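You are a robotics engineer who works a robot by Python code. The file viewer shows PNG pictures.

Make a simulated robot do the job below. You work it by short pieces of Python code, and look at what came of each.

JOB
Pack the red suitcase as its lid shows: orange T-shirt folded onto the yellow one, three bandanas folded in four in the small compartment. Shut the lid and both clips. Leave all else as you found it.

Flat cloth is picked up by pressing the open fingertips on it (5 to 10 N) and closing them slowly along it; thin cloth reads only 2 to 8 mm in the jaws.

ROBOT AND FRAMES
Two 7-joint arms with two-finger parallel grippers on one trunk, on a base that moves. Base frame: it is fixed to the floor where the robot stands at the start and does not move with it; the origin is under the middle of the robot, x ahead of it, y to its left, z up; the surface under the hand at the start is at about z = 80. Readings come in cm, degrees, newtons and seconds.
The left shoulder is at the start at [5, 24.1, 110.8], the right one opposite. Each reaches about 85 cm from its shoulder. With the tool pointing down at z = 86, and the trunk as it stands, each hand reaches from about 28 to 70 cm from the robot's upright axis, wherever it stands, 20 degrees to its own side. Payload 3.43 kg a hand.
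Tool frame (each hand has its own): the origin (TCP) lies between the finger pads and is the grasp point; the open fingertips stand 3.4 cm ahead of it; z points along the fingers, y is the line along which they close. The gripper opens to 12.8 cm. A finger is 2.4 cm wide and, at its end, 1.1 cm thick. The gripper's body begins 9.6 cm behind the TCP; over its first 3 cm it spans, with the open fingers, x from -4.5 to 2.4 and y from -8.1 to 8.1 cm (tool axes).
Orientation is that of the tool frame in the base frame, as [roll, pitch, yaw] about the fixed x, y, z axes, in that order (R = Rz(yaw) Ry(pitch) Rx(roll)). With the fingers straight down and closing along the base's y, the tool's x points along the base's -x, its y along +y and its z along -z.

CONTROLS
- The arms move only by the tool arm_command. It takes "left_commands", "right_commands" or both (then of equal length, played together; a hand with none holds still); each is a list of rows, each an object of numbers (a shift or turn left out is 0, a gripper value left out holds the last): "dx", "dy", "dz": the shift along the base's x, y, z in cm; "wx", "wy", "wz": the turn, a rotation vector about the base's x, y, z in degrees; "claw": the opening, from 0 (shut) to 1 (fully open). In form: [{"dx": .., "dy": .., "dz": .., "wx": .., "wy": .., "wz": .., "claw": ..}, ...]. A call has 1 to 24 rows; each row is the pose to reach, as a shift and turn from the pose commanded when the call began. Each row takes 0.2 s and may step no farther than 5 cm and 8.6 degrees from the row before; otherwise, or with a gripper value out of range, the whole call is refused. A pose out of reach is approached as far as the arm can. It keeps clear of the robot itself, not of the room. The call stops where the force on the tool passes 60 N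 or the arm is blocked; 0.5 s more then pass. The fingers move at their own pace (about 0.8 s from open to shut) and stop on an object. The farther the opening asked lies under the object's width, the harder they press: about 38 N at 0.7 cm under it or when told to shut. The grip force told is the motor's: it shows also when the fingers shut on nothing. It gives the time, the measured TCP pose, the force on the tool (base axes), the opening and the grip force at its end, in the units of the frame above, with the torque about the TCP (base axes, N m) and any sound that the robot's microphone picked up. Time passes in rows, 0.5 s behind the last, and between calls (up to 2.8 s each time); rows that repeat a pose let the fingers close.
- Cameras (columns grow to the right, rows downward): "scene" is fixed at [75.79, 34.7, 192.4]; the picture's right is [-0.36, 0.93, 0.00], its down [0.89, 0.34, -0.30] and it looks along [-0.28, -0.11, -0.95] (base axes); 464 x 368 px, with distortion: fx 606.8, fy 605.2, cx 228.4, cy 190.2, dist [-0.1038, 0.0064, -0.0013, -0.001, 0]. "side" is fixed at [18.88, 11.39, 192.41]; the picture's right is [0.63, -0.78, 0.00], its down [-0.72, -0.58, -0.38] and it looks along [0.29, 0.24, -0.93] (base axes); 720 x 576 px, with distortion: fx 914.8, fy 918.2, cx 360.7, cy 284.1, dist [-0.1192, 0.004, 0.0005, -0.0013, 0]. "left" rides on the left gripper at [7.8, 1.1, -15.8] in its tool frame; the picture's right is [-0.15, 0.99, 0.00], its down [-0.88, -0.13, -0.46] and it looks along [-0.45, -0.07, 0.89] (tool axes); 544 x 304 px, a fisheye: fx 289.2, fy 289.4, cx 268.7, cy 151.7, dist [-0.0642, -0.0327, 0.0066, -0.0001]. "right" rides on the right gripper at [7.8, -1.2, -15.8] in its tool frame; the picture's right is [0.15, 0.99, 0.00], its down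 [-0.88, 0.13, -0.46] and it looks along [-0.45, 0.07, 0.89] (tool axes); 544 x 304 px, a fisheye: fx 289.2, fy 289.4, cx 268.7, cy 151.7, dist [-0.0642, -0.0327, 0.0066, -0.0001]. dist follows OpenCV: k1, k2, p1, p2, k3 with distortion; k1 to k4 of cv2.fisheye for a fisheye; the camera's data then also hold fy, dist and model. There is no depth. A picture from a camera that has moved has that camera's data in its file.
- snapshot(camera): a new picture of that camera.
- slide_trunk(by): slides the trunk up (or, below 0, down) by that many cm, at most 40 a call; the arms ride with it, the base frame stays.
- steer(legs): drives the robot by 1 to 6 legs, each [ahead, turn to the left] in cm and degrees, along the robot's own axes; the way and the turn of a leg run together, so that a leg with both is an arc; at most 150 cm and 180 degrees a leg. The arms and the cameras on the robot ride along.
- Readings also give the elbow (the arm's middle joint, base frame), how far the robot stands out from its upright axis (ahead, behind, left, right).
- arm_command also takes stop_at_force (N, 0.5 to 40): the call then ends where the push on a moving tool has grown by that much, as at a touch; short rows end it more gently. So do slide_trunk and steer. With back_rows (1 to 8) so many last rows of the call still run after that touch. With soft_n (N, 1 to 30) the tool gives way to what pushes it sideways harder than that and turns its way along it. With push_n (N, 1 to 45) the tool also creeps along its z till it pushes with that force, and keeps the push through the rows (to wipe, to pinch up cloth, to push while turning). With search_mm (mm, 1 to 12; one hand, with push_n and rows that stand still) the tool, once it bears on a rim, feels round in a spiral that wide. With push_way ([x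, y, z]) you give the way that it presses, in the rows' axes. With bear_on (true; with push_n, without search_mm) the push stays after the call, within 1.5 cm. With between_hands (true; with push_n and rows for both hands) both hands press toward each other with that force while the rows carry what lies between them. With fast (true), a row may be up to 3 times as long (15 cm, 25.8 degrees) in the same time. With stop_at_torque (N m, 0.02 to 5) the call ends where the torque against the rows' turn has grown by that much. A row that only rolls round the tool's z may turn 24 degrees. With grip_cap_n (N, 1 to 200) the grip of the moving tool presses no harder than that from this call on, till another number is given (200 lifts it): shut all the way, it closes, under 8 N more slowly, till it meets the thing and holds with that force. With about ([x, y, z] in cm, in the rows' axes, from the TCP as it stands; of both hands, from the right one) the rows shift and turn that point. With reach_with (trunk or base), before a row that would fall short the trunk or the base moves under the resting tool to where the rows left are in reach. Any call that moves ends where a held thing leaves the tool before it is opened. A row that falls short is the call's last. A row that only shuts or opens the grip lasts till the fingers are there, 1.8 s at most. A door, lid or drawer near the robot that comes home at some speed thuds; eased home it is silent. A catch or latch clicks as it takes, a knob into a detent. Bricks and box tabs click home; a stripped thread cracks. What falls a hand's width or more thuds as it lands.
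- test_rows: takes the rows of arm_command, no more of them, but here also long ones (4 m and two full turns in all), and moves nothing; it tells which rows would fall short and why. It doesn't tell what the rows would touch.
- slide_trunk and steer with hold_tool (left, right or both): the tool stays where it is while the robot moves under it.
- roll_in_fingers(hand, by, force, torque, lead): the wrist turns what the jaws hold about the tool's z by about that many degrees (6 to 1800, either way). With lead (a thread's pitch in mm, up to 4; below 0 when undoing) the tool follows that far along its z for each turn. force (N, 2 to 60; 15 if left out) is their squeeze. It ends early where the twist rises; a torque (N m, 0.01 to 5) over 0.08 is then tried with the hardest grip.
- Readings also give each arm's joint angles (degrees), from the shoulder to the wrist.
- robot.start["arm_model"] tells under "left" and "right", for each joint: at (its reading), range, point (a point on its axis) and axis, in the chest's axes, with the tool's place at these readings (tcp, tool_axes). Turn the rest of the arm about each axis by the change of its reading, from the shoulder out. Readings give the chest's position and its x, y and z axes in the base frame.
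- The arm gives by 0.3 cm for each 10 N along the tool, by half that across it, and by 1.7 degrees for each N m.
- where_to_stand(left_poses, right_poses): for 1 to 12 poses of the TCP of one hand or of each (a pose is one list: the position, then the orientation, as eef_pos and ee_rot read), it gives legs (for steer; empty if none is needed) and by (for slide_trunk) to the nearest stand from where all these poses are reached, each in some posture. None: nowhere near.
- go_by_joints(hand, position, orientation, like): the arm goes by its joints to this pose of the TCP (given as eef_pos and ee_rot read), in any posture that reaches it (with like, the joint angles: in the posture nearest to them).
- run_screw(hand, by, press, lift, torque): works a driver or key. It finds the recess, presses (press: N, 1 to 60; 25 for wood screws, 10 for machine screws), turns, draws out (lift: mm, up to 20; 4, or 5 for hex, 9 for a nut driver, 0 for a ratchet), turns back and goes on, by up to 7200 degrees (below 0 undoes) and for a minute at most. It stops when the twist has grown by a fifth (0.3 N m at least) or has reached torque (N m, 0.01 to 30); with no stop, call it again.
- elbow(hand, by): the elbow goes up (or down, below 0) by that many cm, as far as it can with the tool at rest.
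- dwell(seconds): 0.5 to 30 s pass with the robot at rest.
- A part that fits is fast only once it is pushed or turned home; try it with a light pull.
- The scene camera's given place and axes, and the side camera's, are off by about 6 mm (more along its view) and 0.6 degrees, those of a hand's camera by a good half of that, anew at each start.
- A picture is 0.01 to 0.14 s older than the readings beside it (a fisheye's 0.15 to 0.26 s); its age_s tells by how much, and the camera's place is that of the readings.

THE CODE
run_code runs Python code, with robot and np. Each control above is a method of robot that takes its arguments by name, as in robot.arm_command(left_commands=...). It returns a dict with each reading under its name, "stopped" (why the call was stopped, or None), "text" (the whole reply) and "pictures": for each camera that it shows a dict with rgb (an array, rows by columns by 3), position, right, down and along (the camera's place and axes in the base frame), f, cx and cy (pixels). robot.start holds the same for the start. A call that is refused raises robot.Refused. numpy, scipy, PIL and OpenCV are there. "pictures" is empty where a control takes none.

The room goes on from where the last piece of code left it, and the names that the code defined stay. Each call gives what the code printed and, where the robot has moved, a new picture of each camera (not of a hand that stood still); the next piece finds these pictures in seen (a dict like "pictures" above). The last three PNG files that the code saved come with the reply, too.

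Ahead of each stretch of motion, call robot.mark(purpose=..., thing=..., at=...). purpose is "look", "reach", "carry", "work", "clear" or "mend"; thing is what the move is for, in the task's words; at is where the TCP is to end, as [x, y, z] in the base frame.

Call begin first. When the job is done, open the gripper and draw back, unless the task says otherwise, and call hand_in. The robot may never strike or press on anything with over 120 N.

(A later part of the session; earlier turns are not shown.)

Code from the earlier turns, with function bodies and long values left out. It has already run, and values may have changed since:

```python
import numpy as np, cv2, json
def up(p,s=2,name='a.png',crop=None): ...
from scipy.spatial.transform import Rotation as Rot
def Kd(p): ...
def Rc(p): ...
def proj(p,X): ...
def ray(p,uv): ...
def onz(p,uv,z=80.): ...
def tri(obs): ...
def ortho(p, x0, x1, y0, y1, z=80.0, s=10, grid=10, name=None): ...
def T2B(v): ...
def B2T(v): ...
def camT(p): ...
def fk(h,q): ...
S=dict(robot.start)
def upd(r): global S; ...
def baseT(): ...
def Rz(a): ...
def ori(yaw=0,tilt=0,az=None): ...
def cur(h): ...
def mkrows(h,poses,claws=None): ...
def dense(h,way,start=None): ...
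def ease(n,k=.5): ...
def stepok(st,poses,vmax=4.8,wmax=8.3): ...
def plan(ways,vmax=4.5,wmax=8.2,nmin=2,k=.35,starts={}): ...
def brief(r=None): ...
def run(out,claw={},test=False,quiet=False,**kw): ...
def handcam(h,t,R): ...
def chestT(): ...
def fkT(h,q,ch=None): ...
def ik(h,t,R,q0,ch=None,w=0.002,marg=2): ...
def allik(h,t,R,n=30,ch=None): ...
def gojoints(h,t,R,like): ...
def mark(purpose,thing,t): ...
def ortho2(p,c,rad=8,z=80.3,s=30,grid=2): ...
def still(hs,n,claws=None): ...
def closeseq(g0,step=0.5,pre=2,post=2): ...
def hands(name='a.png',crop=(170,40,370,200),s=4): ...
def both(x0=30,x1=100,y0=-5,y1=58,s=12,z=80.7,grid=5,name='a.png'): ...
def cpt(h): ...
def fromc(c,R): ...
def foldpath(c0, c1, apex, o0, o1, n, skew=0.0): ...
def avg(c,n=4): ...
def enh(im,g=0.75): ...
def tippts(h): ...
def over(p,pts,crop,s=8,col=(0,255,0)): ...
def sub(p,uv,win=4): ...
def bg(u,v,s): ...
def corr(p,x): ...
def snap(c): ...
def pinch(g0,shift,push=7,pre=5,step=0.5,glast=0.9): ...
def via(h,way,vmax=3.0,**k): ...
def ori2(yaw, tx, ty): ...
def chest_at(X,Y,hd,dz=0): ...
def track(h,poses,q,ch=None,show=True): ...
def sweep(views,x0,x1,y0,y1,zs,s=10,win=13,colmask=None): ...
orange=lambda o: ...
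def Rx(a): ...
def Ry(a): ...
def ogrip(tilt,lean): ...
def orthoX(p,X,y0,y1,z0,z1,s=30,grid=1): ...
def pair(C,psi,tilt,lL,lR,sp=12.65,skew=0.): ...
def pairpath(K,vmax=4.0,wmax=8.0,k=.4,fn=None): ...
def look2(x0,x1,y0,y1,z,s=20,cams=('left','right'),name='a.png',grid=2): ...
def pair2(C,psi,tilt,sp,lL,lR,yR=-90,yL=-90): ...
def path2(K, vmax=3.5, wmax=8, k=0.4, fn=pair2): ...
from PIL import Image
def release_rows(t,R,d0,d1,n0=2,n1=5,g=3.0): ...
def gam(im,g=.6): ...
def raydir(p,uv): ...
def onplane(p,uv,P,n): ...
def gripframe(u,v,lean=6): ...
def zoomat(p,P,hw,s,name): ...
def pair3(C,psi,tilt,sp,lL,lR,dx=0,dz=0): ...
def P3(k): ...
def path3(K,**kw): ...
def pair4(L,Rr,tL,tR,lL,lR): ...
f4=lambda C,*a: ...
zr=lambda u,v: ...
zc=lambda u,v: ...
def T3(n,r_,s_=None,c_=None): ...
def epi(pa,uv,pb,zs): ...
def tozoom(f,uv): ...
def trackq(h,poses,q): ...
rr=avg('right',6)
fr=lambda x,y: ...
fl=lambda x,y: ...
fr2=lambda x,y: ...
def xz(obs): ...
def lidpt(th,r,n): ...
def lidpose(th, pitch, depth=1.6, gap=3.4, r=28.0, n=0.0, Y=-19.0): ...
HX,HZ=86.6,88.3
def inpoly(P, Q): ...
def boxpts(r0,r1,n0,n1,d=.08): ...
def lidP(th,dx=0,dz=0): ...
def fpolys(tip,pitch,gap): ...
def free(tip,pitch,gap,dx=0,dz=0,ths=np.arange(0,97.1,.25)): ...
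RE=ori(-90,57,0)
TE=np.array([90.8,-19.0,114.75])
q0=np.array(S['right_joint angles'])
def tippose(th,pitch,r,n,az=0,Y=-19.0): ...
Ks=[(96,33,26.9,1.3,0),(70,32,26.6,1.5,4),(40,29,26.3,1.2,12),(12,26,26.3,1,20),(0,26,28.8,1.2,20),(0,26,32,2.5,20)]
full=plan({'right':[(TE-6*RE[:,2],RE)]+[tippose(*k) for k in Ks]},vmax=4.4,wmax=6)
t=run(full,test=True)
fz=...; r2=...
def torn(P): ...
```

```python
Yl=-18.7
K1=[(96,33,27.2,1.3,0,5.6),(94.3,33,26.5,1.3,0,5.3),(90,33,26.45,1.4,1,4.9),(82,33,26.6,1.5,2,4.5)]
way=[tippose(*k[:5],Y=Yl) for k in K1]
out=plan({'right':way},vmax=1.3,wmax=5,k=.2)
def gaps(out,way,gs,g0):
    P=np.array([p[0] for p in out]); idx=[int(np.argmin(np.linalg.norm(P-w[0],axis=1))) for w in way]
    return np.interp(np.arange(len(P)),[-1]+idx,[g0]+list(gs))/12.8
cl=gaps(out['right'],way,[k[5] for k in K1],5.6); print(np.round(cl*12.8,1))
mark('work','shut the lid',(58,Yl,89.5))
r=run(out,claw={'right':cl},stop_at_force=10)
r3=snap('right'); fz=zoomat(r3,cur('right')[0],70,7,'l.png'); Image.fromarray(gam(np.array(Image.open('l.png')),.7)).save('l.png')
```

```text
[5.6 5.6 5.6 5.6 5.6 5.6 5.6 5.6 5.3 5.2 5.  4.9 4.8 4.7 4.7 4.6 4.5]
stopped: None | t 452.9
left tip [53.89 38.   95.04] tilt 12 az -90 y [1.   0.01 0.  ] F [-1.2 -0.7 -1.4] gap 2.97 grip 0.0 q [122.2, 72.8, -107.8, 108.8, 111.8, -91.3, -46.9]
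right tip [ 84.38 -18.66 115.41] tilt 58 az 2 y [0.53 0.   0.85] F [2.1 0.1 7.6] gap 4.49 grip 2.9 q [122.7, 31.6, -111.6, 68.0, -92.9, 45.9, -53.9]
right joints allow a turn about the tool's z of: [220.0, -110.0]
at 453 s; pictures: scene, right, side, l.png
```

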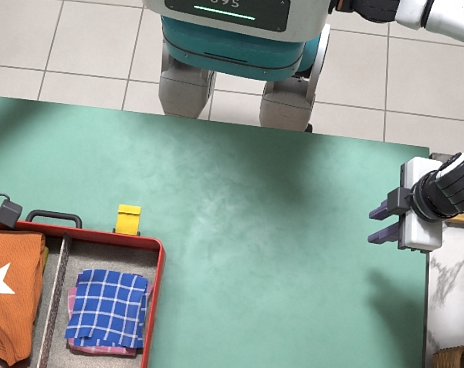

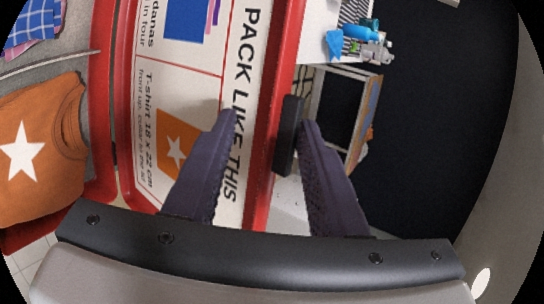

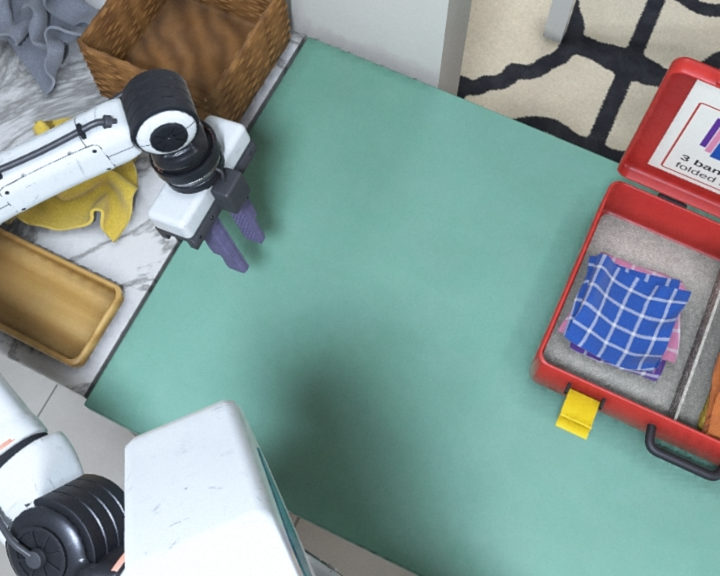

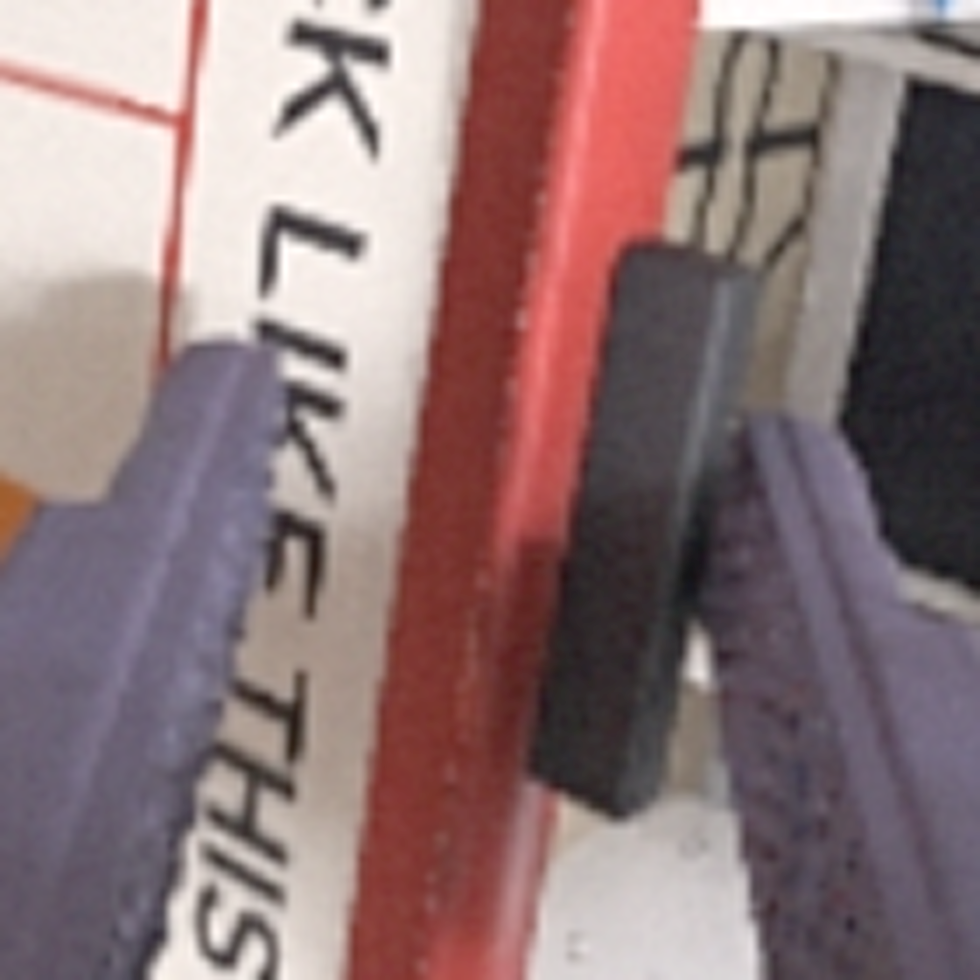

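```python
LP=np.vstack([boxpts(27.8,28.25,0,2.3),boxpts(18,28.25,1.9,2.3),boxpts(28.25,29.65,.8,1.55)])
K2=[(70,32,26.9,1.6,4,4.5),(55,30.5,26.7,1.5,8,4.3),(40,29,26.6,1.3,12,4.2)]
K3=[(25,27.5,26.6,1.1,16,4.2),(12,26,26.6,1.1,20,4.3)]
for k in K2+K3: print(k,free(tippose(*k[:4])[0],k[1],k[5]))
way=[tippose(*k[:5],Y=Yl) for k in K2]
out=plan({'right':way},vmax=1.7,wmax=5,k=.25)
r=run(out,claw={'right':gaps(out['right'],way,[k[5] for k in K2],4.5)})
r3=snap('right'); fz=zoomat(r3,cur('right')[0],70,7,'l.png'); Image.fromarray(gam(np.array(Image.open('l.png')),.7)).save('l.png')
```

```text
(70, 32, 26.9, 1.6, 4, 4.5) .0.0-55.8 l56.0-66.0 .66.2-71.5 u71.8-76.5 .76.8-97.0
(55, 30.5, 26.7, 1.5, 8, 4.3) .0.0-43.5 l43.8-52.0 .52.2-56.8 u57.0-63.5 .63.8-97.0
(40, 29, 26.6, 1.3, 12, 4.2) .0.0-30.2 l30.5-37.8 .38.0-41.5 u41.8-49.0 .49.2-97.0
(25, 27.5, 26.6, 1.1, 16, 4.2) .0.0-15.5 l15.8-23.0 .23.2-26.8 u27.0-34.0 .34.2-97.0
(12, 26, 26.6, 1.1, 20, 4.3) .0.0-2.8 l3.0-10.5 .10.8-13.8 u14.0-22.0 .22.2-97.0
stopped: None | t 456.3
left tip [53.95 38.   95.02] tilt 12 az -90 y [1.   0.01 0.  ] F [-0.8 -1.3  0.2] gap 2.97 grip 0.1 q [122.2, 72.8, -107.9, 108.8, 111.7, -91.3, -46.9]
right tip [ 67.08 -18.71 105.84] tilt 61 az 14 y [0.5  0.01 0.87] F [ 0.6  0.3 -1.8] gap 4.14 grip 0.9 q [128.0, 67.7, -117.9, 119.4, -114.6, 39.6, -35.9]
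right joints allow a turn about the tool's z of: [210.0, -140.0]
at 456 s; pictures: scene, right, side, l.png
```

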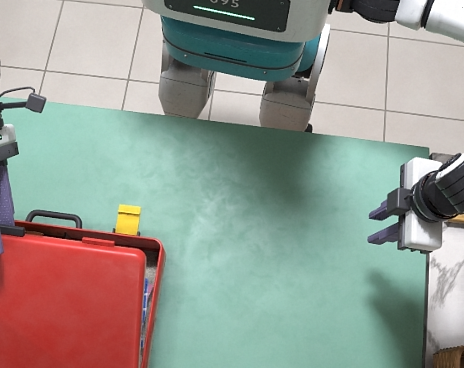

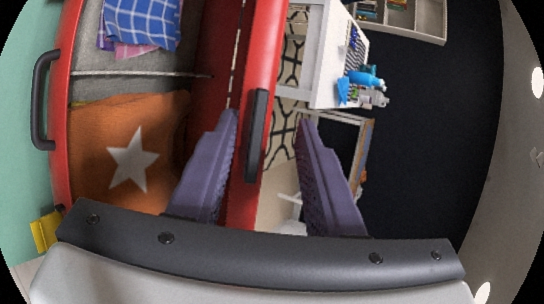

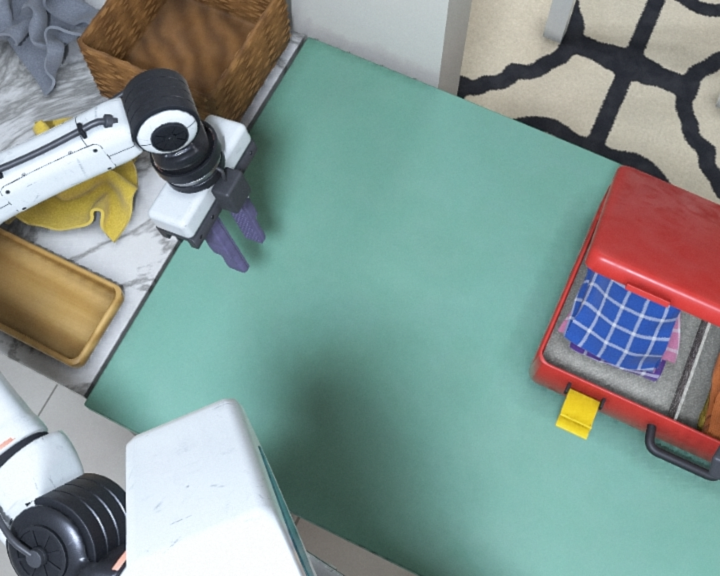

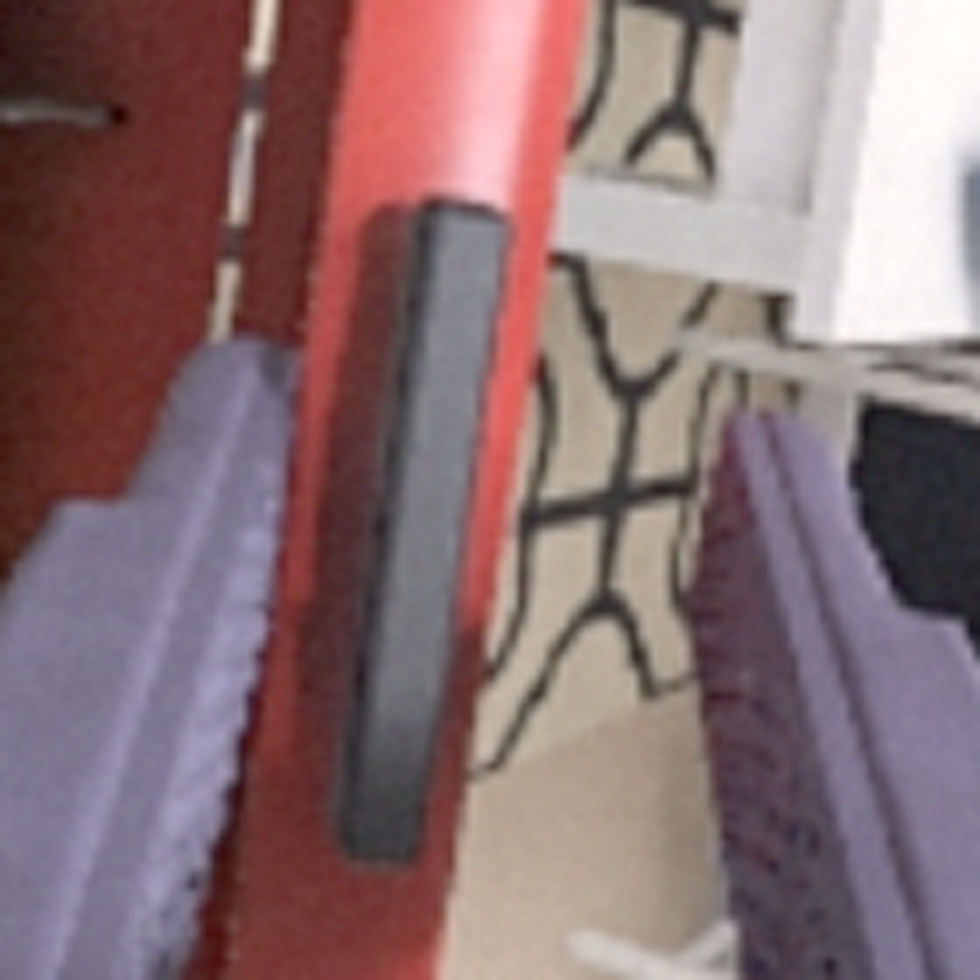

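```python
def lowpose(th,pitch,r,n,az,gap,Y=Yl):
    T=lidpt(th,r,n)+gap/2*np.array([np.sin(np.radians(pitch)),np.cos(np.radians(pitch))])
    return np.array([T[0],Y,T[1]]),ori(-90,90-pitch,0)@Rot.from_euler('y',az,degrees=True).as_matrix()
K3=[(26,27.5,26.7,-.6,16,4.1),(15,26,26.9,-.6,19,4.0),(10,26,27.6,-.2,20,3.8),(7.5,26,28.75,.35,20,3.6)]
way=[lowpose(*k) for k in K3]
for k,w in zip(K3,way): print(k,w[0].round(1),free(w[0],k[1],k[5]))
out=plan({'right':way},vmax=1.5,wmax=5,k=.45)
t=run(out,test=True)
if 'every row' in t['text']: r=run(out,claw={'right':gaps(out['right'],way,[k[5] for k in K3],4.2)})
r3=snap('right'); fz=zoomat(r3,cur('right')[0],70,7,'l.png'); Image.fromarray(gam(np.array(Image.open('l.png')),.7)).save('l.png')
b=snap('scene'); fb=zoomat(b,(57,-16,91),45,11,'zb.png')
```

```text
(26, 27.5, 26.7, -0.6, 16, 4.1) [ 63.3 -18.7 101.3] .0.0-17.2 l17.5-24.8 .25.0-28.5 u28.8-35.5 .35.8-97.0
(15, 26, 26.9, -0.6, 19, 4.0) [ 61.3 -18.7  96.5] .0.0-6.5 l6.8-14.2 .14.5-17.2 u17.5-25.0 .25.2-97.0
(10, 26, 27.6, -0.2, 20, 3.8) [ 60.2 -18.7  94.6] .0.0-2.5 l2.8-9.8 .10.0-12.5 u12.8-20.2 .20.5-97.0
(7.5, 26, 28.75, 0.35, 20, 3.6) [ 58.9 -18.7  94. ] .0.0-3.0 l3.2-7.0 .7.2-10.5 u10.8-17.8 .18.0-97.0
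13 rows: every row is in reach
stopped: None | t 459.5
left tip [53.95 38.   95.01] tilt 12 az -90 y [1.   0.01 0.  ] F [-1.4 -1.   0.4] gap 2.97 grip 0.0 q [122.2, 72.8, -107.9, 108.8, 111.7, -91.2, -46.9]
right tip [ 58.89 -18.75  93.97] tilt 66 az 22 y [ 0.44 -0.    0.9 ] F [ 1.   1.8 -1.9] gap 3.58 grip 0.9 q [109.2, 88.3, -122.4, 133.1, -144.9, 21.8, -29.2]
right joints allow a turn about the tool's z of: [200.0, -140.0]
at 460 s; pictures: scene, right, side, l.png, zb.png
```

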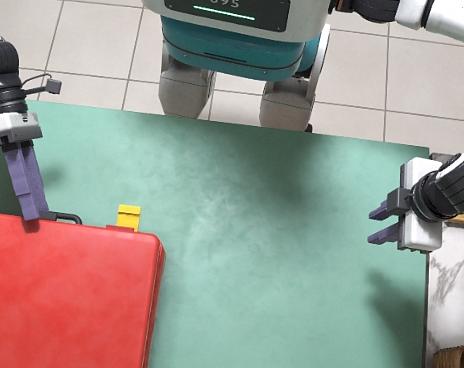

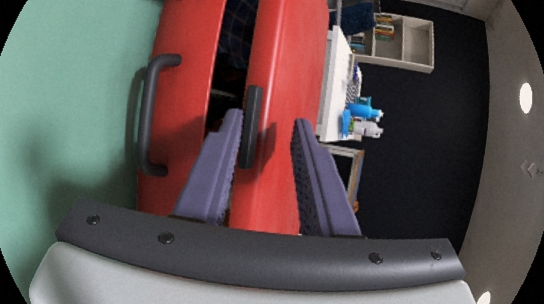

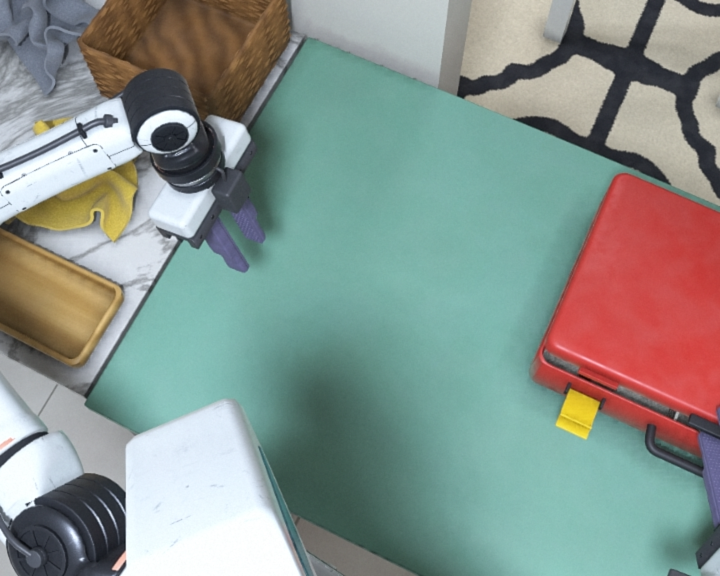

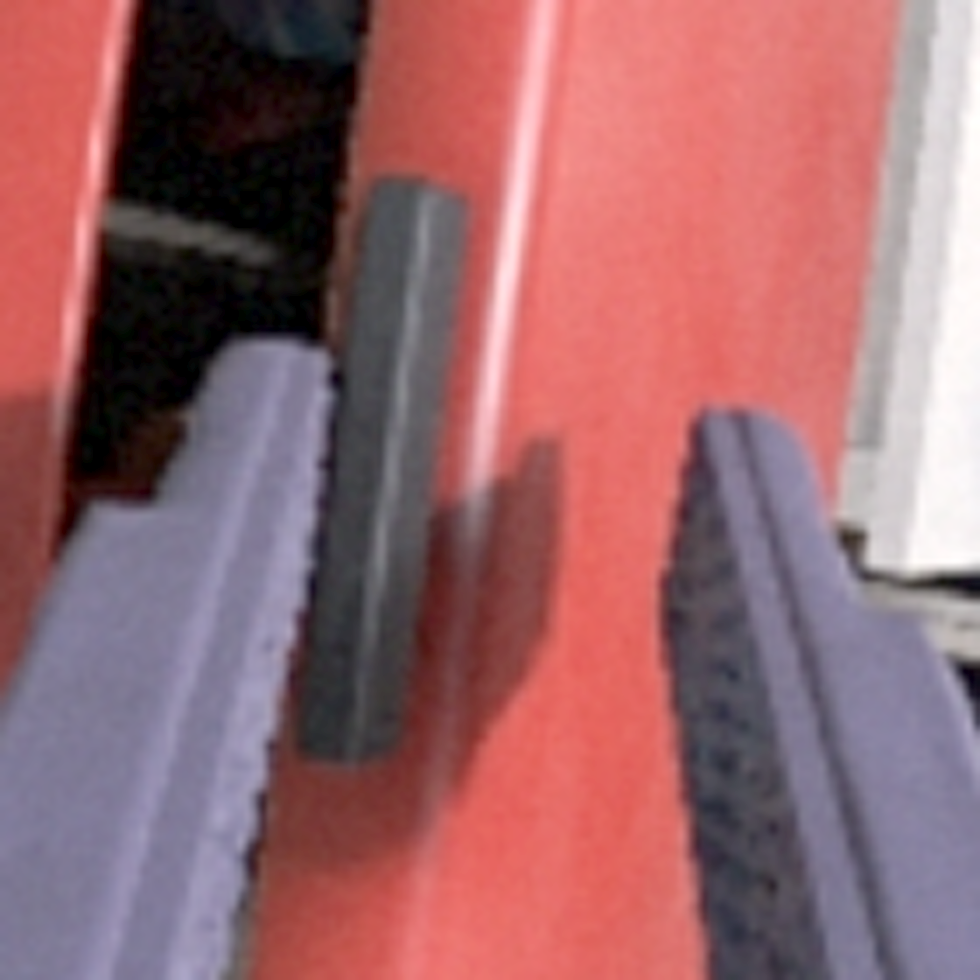

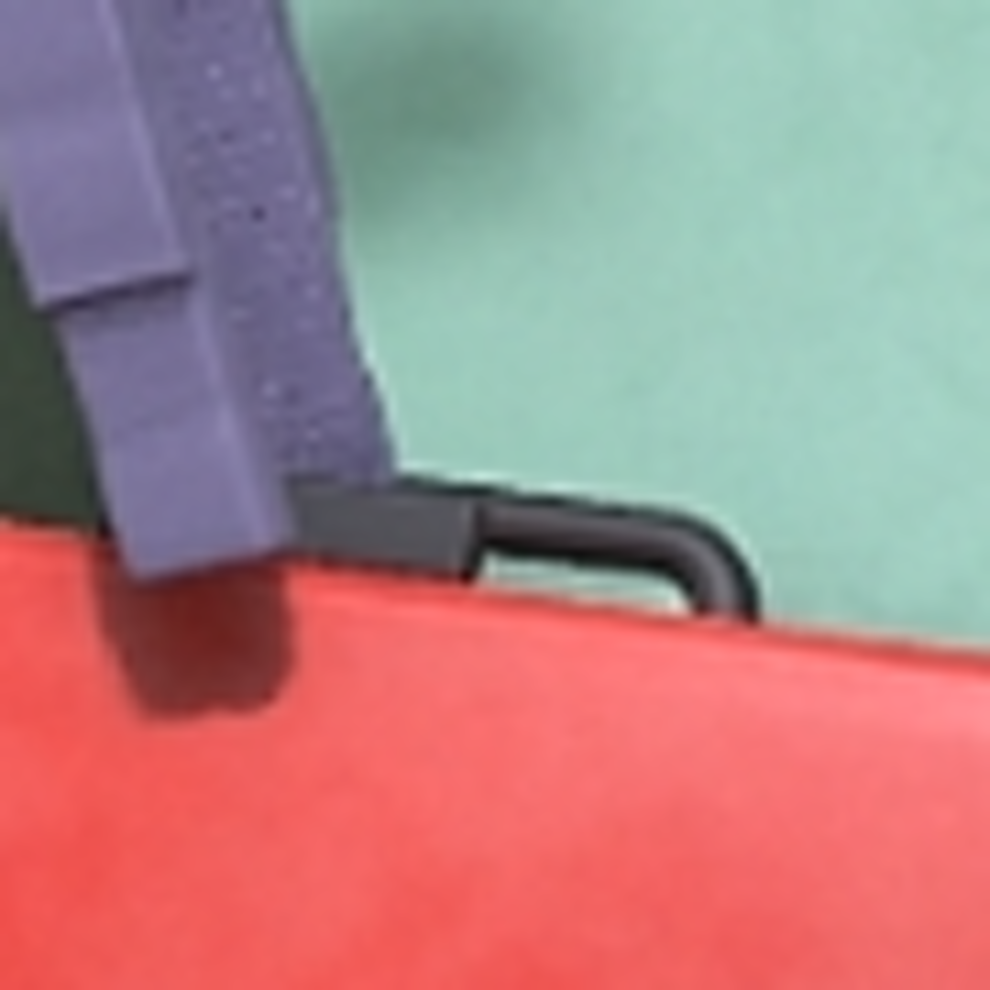

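```python
K4=[(3,26,28.85,.35,20,3.7),(0,26,28.95,0.0,20,3.9)]
way=[lowpose(*k) for k in K4]
out=plan({'right':way},vmax=.7,wmax=5,k=.5)
r=run(out,claw={'right':3.9/12.8},stop_at_force=8)
r3=avg('right',3); Image.fromarray(gam(cv2.resize(r3['rgb'][0:230,130:370],None,fx=4.5,fy=4.5,interpolation=cv2.INTER_CUBIC),.8)).save('l.png')
a=avg('side',3); b=avg('scene',3); f3=zoomat(a,(58,-5,88),55,9,'za.png'); fb=zoomat(b,(58,-5,88),40,12,'zb.png')
```

```text
stopped: None | t 461.7
left tip [53.95 37.99 95.05] tilt 12 az -89 y [1.   0.01 0.  ] F [-1.1 -1.5 -0.1] gap 2.97 grip 0.1 q [124.6, 72.5, -109.9, 108.6, 112.5, -91.2, -47.1]
right tip [ 58.57 -18.66  90.09] tilt 66 az 22 y [ 0.43 -0.    0.9 ] F [-1.6  2.7 -2.2] gap 3.88 grip 0.0 q [82.4, 87.4, -103.4, 131.9, -164.5, 19.3, -14.5]
right joints allow a turn about the tool's z of: [190.0, -150.0]
at 462 s; pictures: scene, right, side, l.png, za.png, zb.png
```

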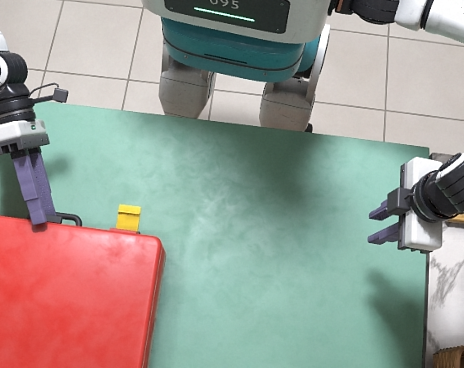

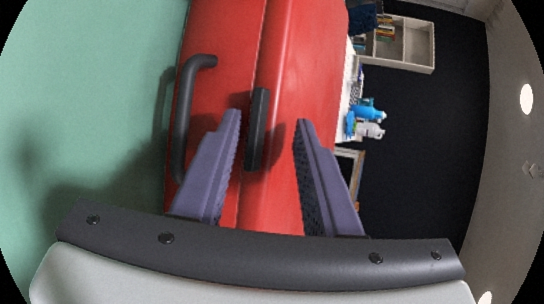

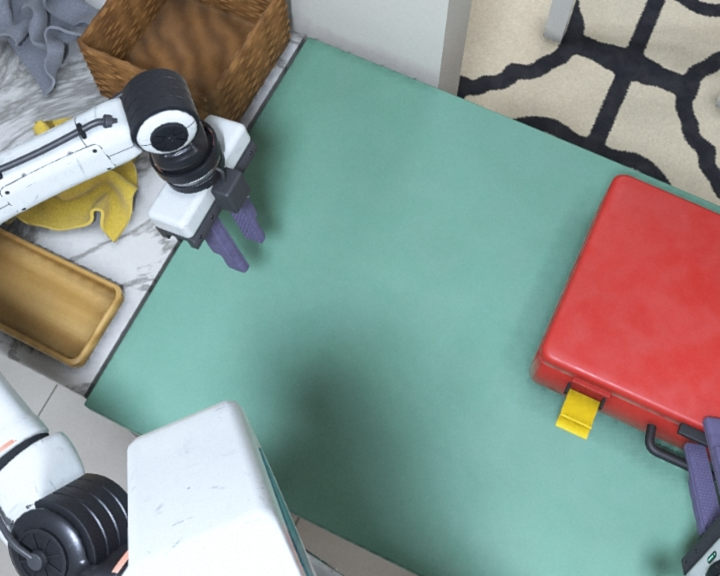

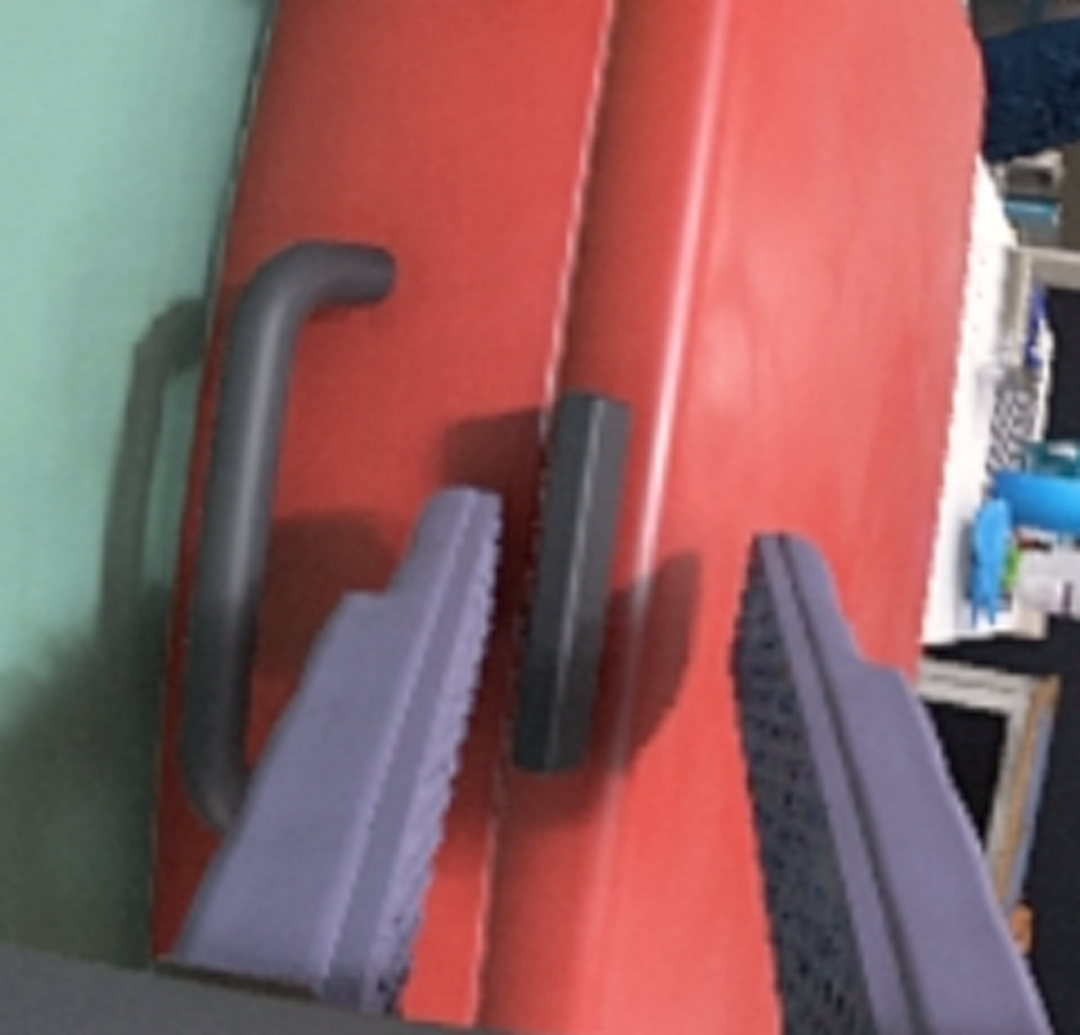

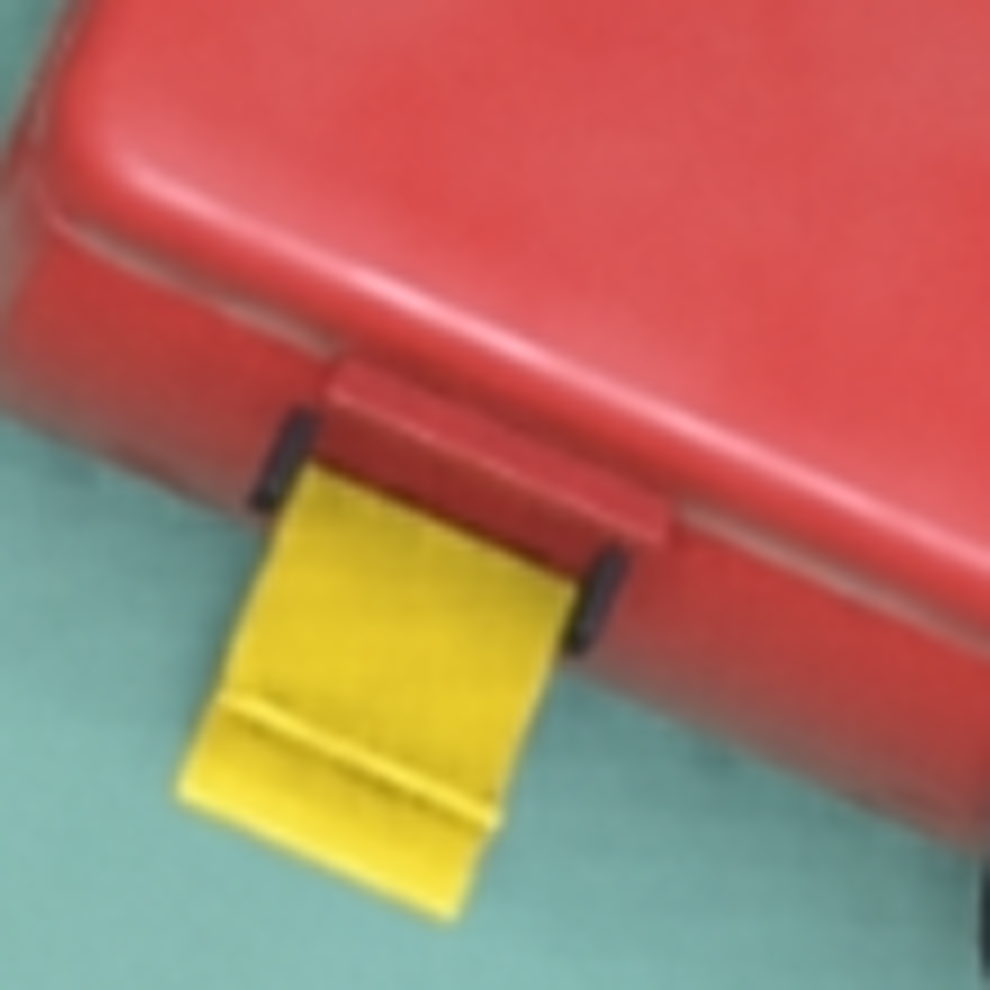

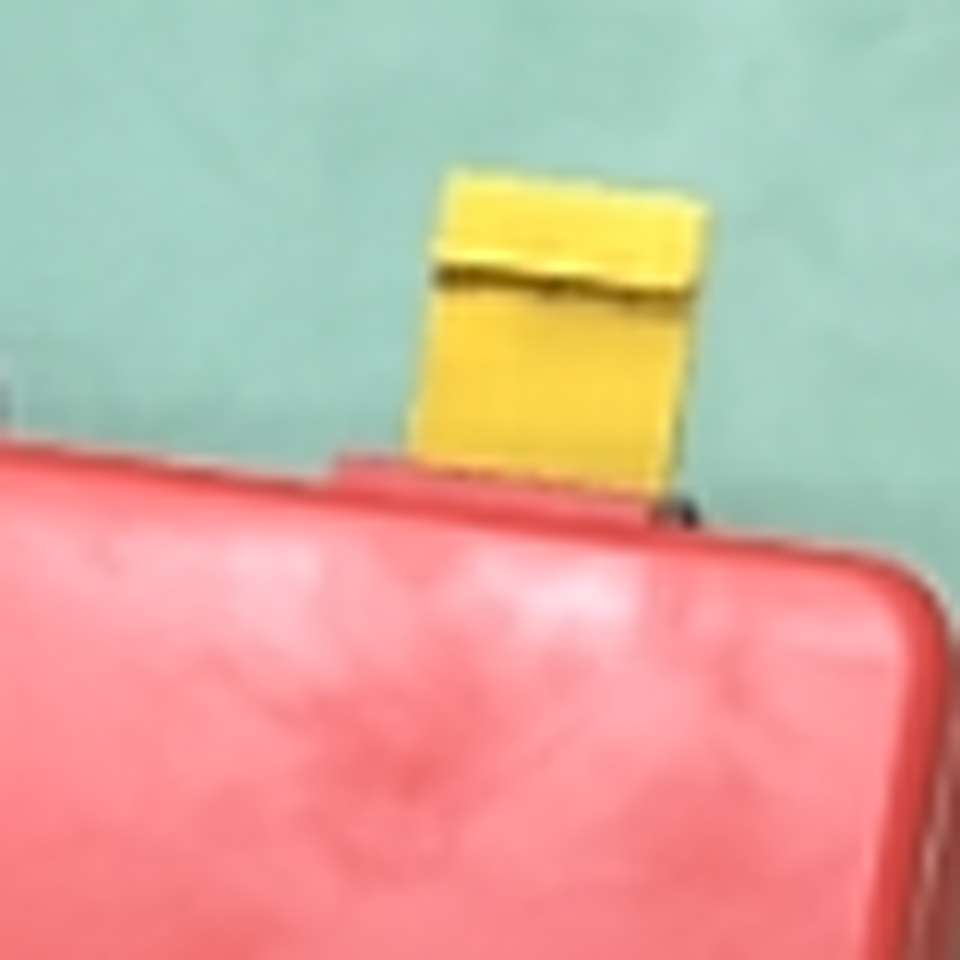

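```python
CX,CZ=57.65,85.7
def Rf(pitch,az): return ori(-90,90-pitch,0)@Rot.from_euler('y',az,degrees=True).as_matrix()
def clippose(al,Y,pitch,az,r=3.9,off=.3):
    a_=np.radians(al); p=np.radians(pitch); R=Rf(pitch,az)
    TC=np.array([CX-r*np.cos(a_)-off*np.sin(a_),Y,CZ+r*np.sin(a_)-off*np.cos(a_)])
    lead=np.array([np.cos(p),0,-np.sin(p)])*1.0*abs(np.sin(np.radians(az)))
    return TC-1.1*R[:,1]-lead,R
qL=np.array(S['left_joint angles']); qR=np.array(S['right_joint angles'])
for Y,tilt in [(-14,30),(-17,35),(-20,40)]:
    o=plan({'left':[((59,12,99),ori(-90,tilt*.7,-90)),((66,Y,93),ori(-90,tilt,-90)),((66,Y,91),ori(-90,tilt,-90))]},vmax=4.4,wmax=8); print(Y,tilt); t=run(o,test=True)
    print(trackq('left',o['left'],qL))
for pitch,az in [(28,15),(34,12),(34,20)]:
    w=[((54.5,-21,91),Rf(27,20)),((50.3,-28,88),Rf(pitch,az)),((50.8,-32.6,85),Rf(pitch,az))]+[clippose(al,-32.6,pitch,az) for al in (3,45,95)]
    o=plan({'right':w},vmax=3,wmax=8); print(pitch,az); t=run(o,test=True); print(trackq('right',o['right'],qR))
```

```text
-14 30
19 rows: every row is in reach
(array([  97.99335271,  -12.21364965, -100.56599237,   35.32124594,  123.73740843,  -65.8732951 ,  -41.21594883]), np.float64(0.0004862041181104548))
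-17 35
20 rows: every row is in reach
(array([ 95.70588666, -15.10250831, -99.00361415,  30.88578202, 125.36654332, -62.65455794, -44.13247017]), np.float64(0.0005669076746667248))
-20 40
22 rows: left hand would fall short: row 20, 21, 22 (row 20: the arm would meet the robot's body; short by 0.9 cm and 1.0 degrees; no clear posture reaches the last pose from here; it does with the base 10.0 cm ahead and 0.0 to the left; it does with the tool turned by [3.0, -11.0, 10.0] degrees about the base axes; with reach_with the robot looks for a place from which the rows are in reach)
(array([ 93.08802341, -19.23597766, -97.07418791,  24.06704911, 127.39534825, -60.25642613, -48.57736556]), np.float64(0.0007603972016160539))
28 15
13 rows: every row is in reach
(array([  28.3892778 ,  102.19431025,  -55.40176171,  118.45247134, -151.8576768 ,   -2.47840983,  -24.36325957]), np.float64(0.002332298895439752))
34 12
13 rows: every row is in reach
(array([  31.90313419,  101.39824997,  -52.48905761,  120.53228499, -102.00489339,   11.2269936 ,  -70.60291104]), np.float64(0.0037393503456616055))
34 20
13 rows: every row is in reach
(array([  -6.41889554,  114.52382202,  -28.35726034,  113.04656355, -139.57569373,  -16.02468159,  -24.25526596]), np.float64(0.0039062207061618974))
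at 462 s; pictures: scene, side
```

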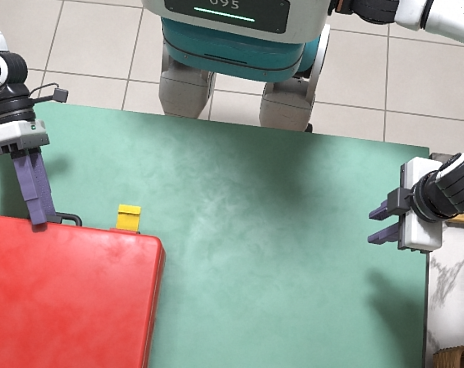

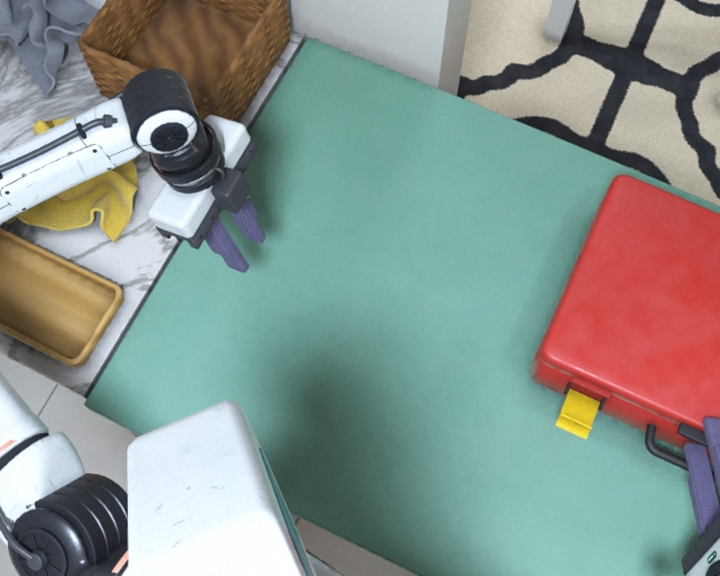

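```python
PC,AC=37,14
Yc=-32.6
pre=clippose(0,Yc,PC,AC); print(pre[0])
wR=[((55,-20.2,91.6),Rf(28,20)),((51.3,-27,89.5),Rf(33,17)),(pre[0]+[-2.2,0,.6],pre[1])]
RS=ori(-90,33,-90)
wL=[((58.5,14,98.5),ori(-90,22,-90)),((64.5,-9,96.5),ori(-90,31,-90)),((66,-16,92.3),RS)]
out=plan({'right':wR,'left':wL},vmax=4.2,wmax=7)
n=len(out['right']); t=run(out,test=True)
k0=int(np.argmax([p[0][0]<55.3 for p in out['right']])); print(k0,n)
if 'every row' in t['text']:
    mark('reach','right clip, with the left hand to steady the lid',pre[0])
    r=run(out,claw={'right':[3.9/12.8]*(k0+1)+[0]*(n-k0-1),'left':6/12.8})
r3=avg('right',3); fz=zoomat(r3,(55,Yc,86.5),70,7,'l.png')
```

```text
[ 52.89479606 -32.6         84.66709317]
16 rows: every row is in reach
3 16
stopped: None | t 465.5
left tip [ 66.01 -15.98  92.28] tilt 33 az -90 y [ 1. -0.  0.] F [-0.4 -0.8  0.2] gap 5.97 grip 0.1 q [97.7, -15.1, -98.9, 30.5, 125.0, -65.8, -43.4]
right tip [ 50.72 -32.65  85.28] tilt 54 az 18 y [ 0.6 -0.   0.8] F [-0.9  0.4 -0.4] gap 0.0 grip 29.9 q [66.1, 107.2, -91.1, 124.4, -79.4, 12.8, -100.7]
left joints allow a turn about the tool's z of: [130.0, -220.0] | right joints allow a turn about the tool's z of: [360.0, -70.0]
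at 466 s; pictures: scene, right, left, side, l.png
```

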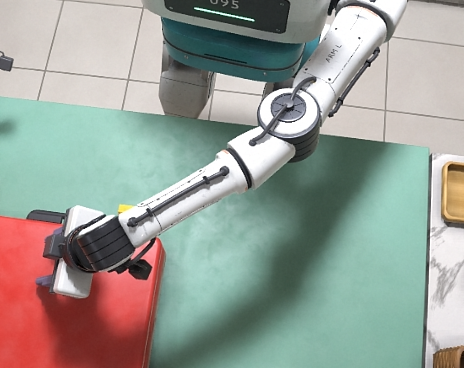

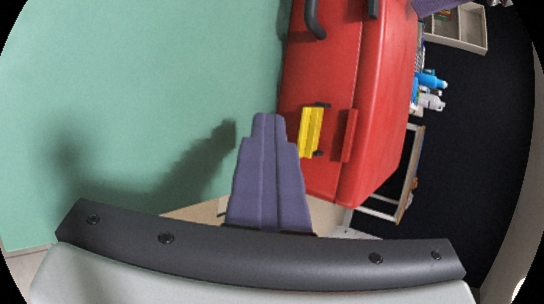

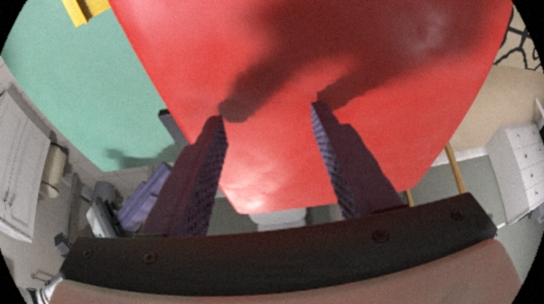

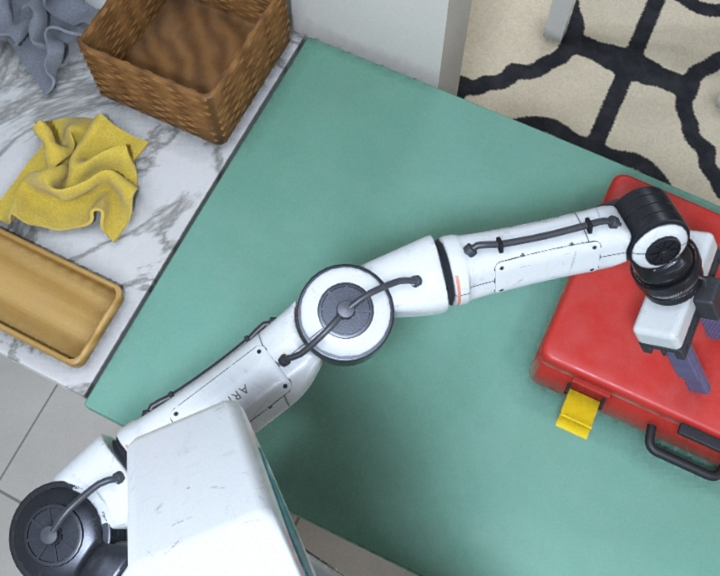

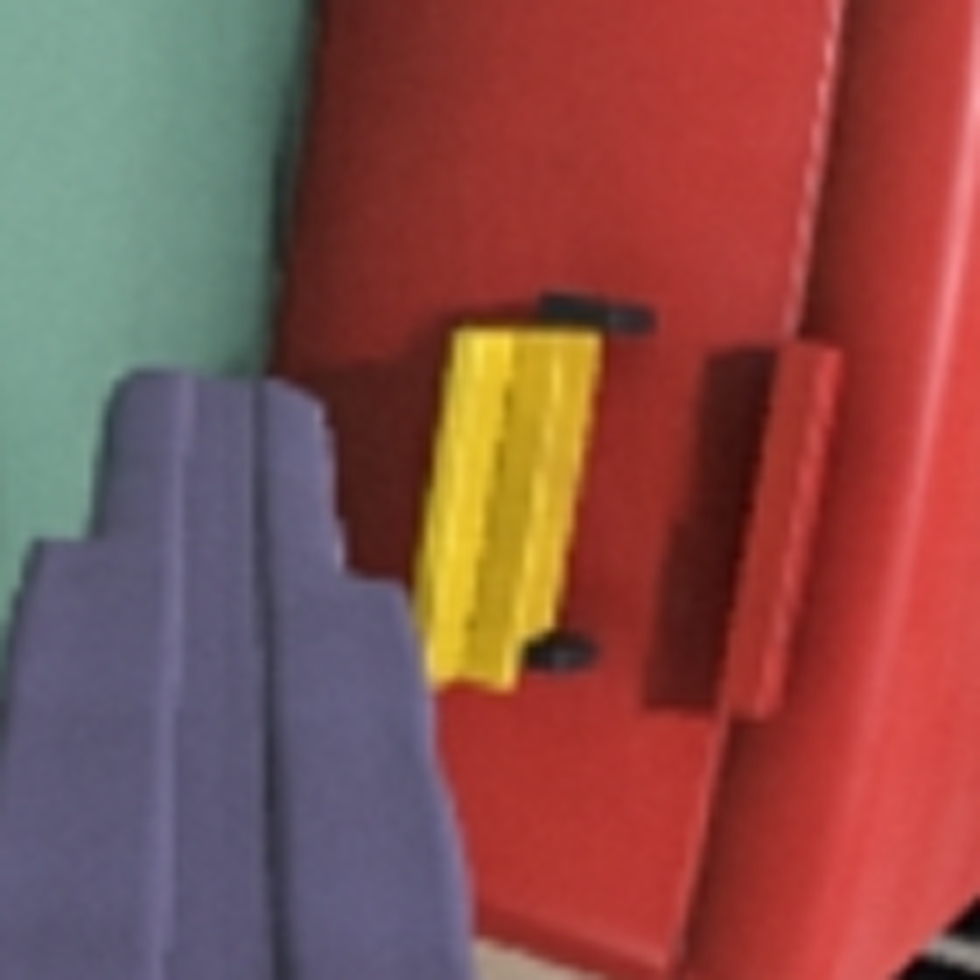

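```python
for nm,P in [('tip +Y',(52.82,-30.6,86.7)),('tip -Y',(52.82,-34.6,86.7)),('lug +Y',(58.5,-30.3,85.9)),('lug -Y',(58.5,-34.9,85.9)),('rim',(58.56,-28,88.3))]: print(nm,tozoom(fz,proj(r3,np.array([P]))[0]).round())
mark('work','hold the lid down',(66,-16,91.2))
out=plan({'left':[((66,-16,91.3),RS)]},vmax=.6,nmin=2); r=run(out,stop_at_force=6,quiet=True)
r=upd(robot.arm_command(left_commands=[{'dx':0.}]*4,push_n=25,push_way=[0,0,-1],bear_on=True)); brief(r)
```

```text
tip +Y [450. 323.]
tip -Y [387. 688.]
lug +Y [602. 306.]
lug -Y [542. 642.]
rim [800. 166.]
stopped: None | t 467.2
left tip [ 66.02 -15.98  91.45] tilt 34 az -90 y [ 1. -0.  0.] F [-1.4  0.3 23.9] gap 5.97 grip 0.2 q [96.1, -13.5, -98.3, 32.7, 124.2, -63.5, -43.4]
right tip [ 50.58 -32.6   85.38] tilt 54 az 17 y [0.6 0.  0.8] F [ 1.   0.4 -2.4] gap 0.0 grip 29.4 q [66.1, 107.2, -91.2, 124.4, -79.5, 12.7, -100.7]
left joints allow a turn about the tool's z of: [130.0, -220.0]
at 467 s; pictures: scene, left, side
```

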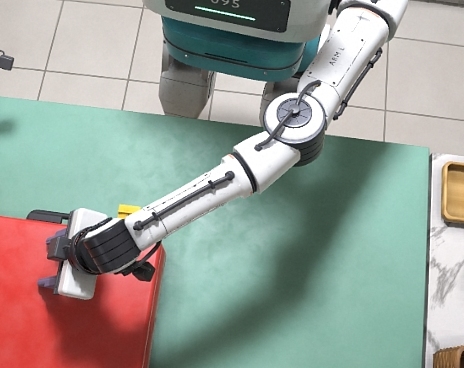

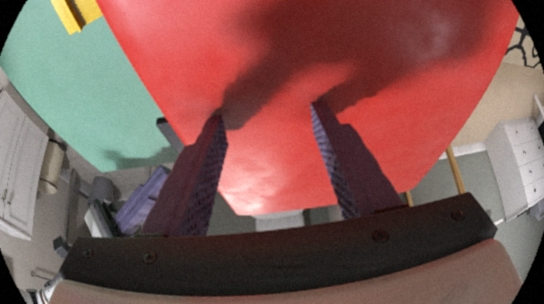

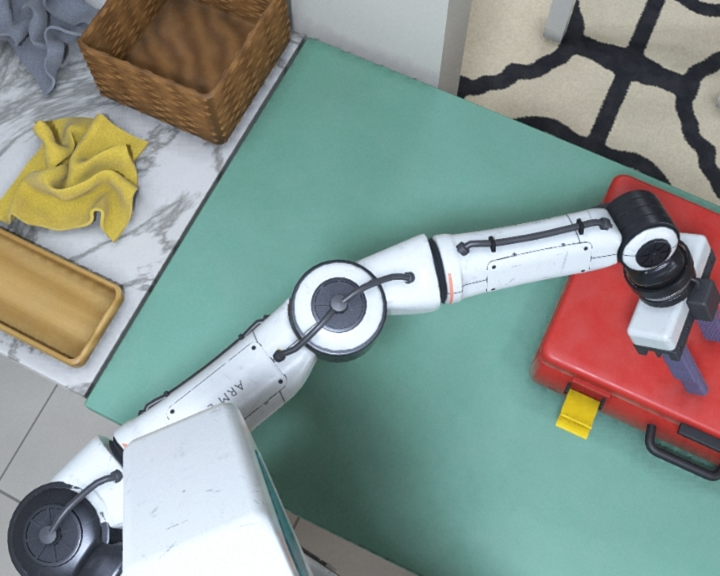

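```python
def cliprun(Y,pitch,az,a_end=100,F=25):
    way=[clippose(0,Y,pitch,az)]+[clippose(al,Y,pitch,az,r=rr_) for al,rr_ in [(15,3.85),(30,3.85),(45,3.9),(60,4.0),(75,4.1),(90,4.15),(a_end,4.2)]]
    return plan({'right':way},vmax=.5,wmax=5,k=.1),way
out,way=cliprun(Yc,PC,AC); print(len(out['right']),[w[0].round(1).tolist() for w in way])
t=run(out,test=True)
if 'every row' in t['text']:
    mark('work','shut the right clip',way[-1][0]); r=run(out,stop_at_force=25); print(r['text'][-600:])
r3=avg('right',3); fz=zoomat(r3,(57,Yc,88),70,7,'l.png')
```

```text
30 [[52.9, -32.6, 84.7], [53.0, -32.6, 85.7], [53.3, -32.6, 86.6], [53.8, -32.6, 87.5], [54.5, -32.6, 88.3], [55.4, -32.6, 88.8], [56.5, -32.6, 89.1], [57.2, -32.6, 89.2]]
30 rows: every row is in reach
stopped: None | t 474.6
left tip [ 66.02 -15.99  91.46] tilt 35 az -90 y [ 1. -0.  0.] F [-0.  -0.6 23.6] gap 5.97 grip 0.0 q [96.0, -13.5, -98.2, 32.6, 124.2, -63.5, -43.6]
right tip [ 56.82 -32.59  89.11] tilt 54 az 18 y [0.61 0.   0.79] F [-8.3  2.4 -0.3] gap 0.0 grip 29.3 q [66.9, 97.4, -79.7, 117.5, -87.0, 24.1, -87.0]
right joints allow a turn about the tool's z of: [260.0, -80.0] | heard: click
pos: [60.37, -20.26, 91.12]
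right_ee_rot: [126.7, -8.4, 114.4]
right_force: [-8.6, 0.5, -0.3]
right_ft_torque: [0.05, -0.3, -0.14]
right_finger_gap: 0.0
right_grasp_force: 29.3
right_joint angles: [66.9, 97.4, -79.7, 117.5, -87.0, 24.1, -87.0]
right_elbow: [17.3, -41.7, 111.5]
right joints allow a turn about the tool's z of: [260.0, -80.0]
trunk travel left (down, up): [-27.5, 12.6]
robot x, y, heading: [7.7, 12.59, 7.0]
stands out: [64.0, 28.0, 30.0, 61.0]
chest position: [7.34, 12.66, 110.41]
chest axes: [[0.993, 0.1182, 0.003], [-0.1182, 0.993, -0.0009], [-0.0031, 0.0005, 1.0]]
heard: click
at 475 s; pictures: scene, right, side, l.png
```

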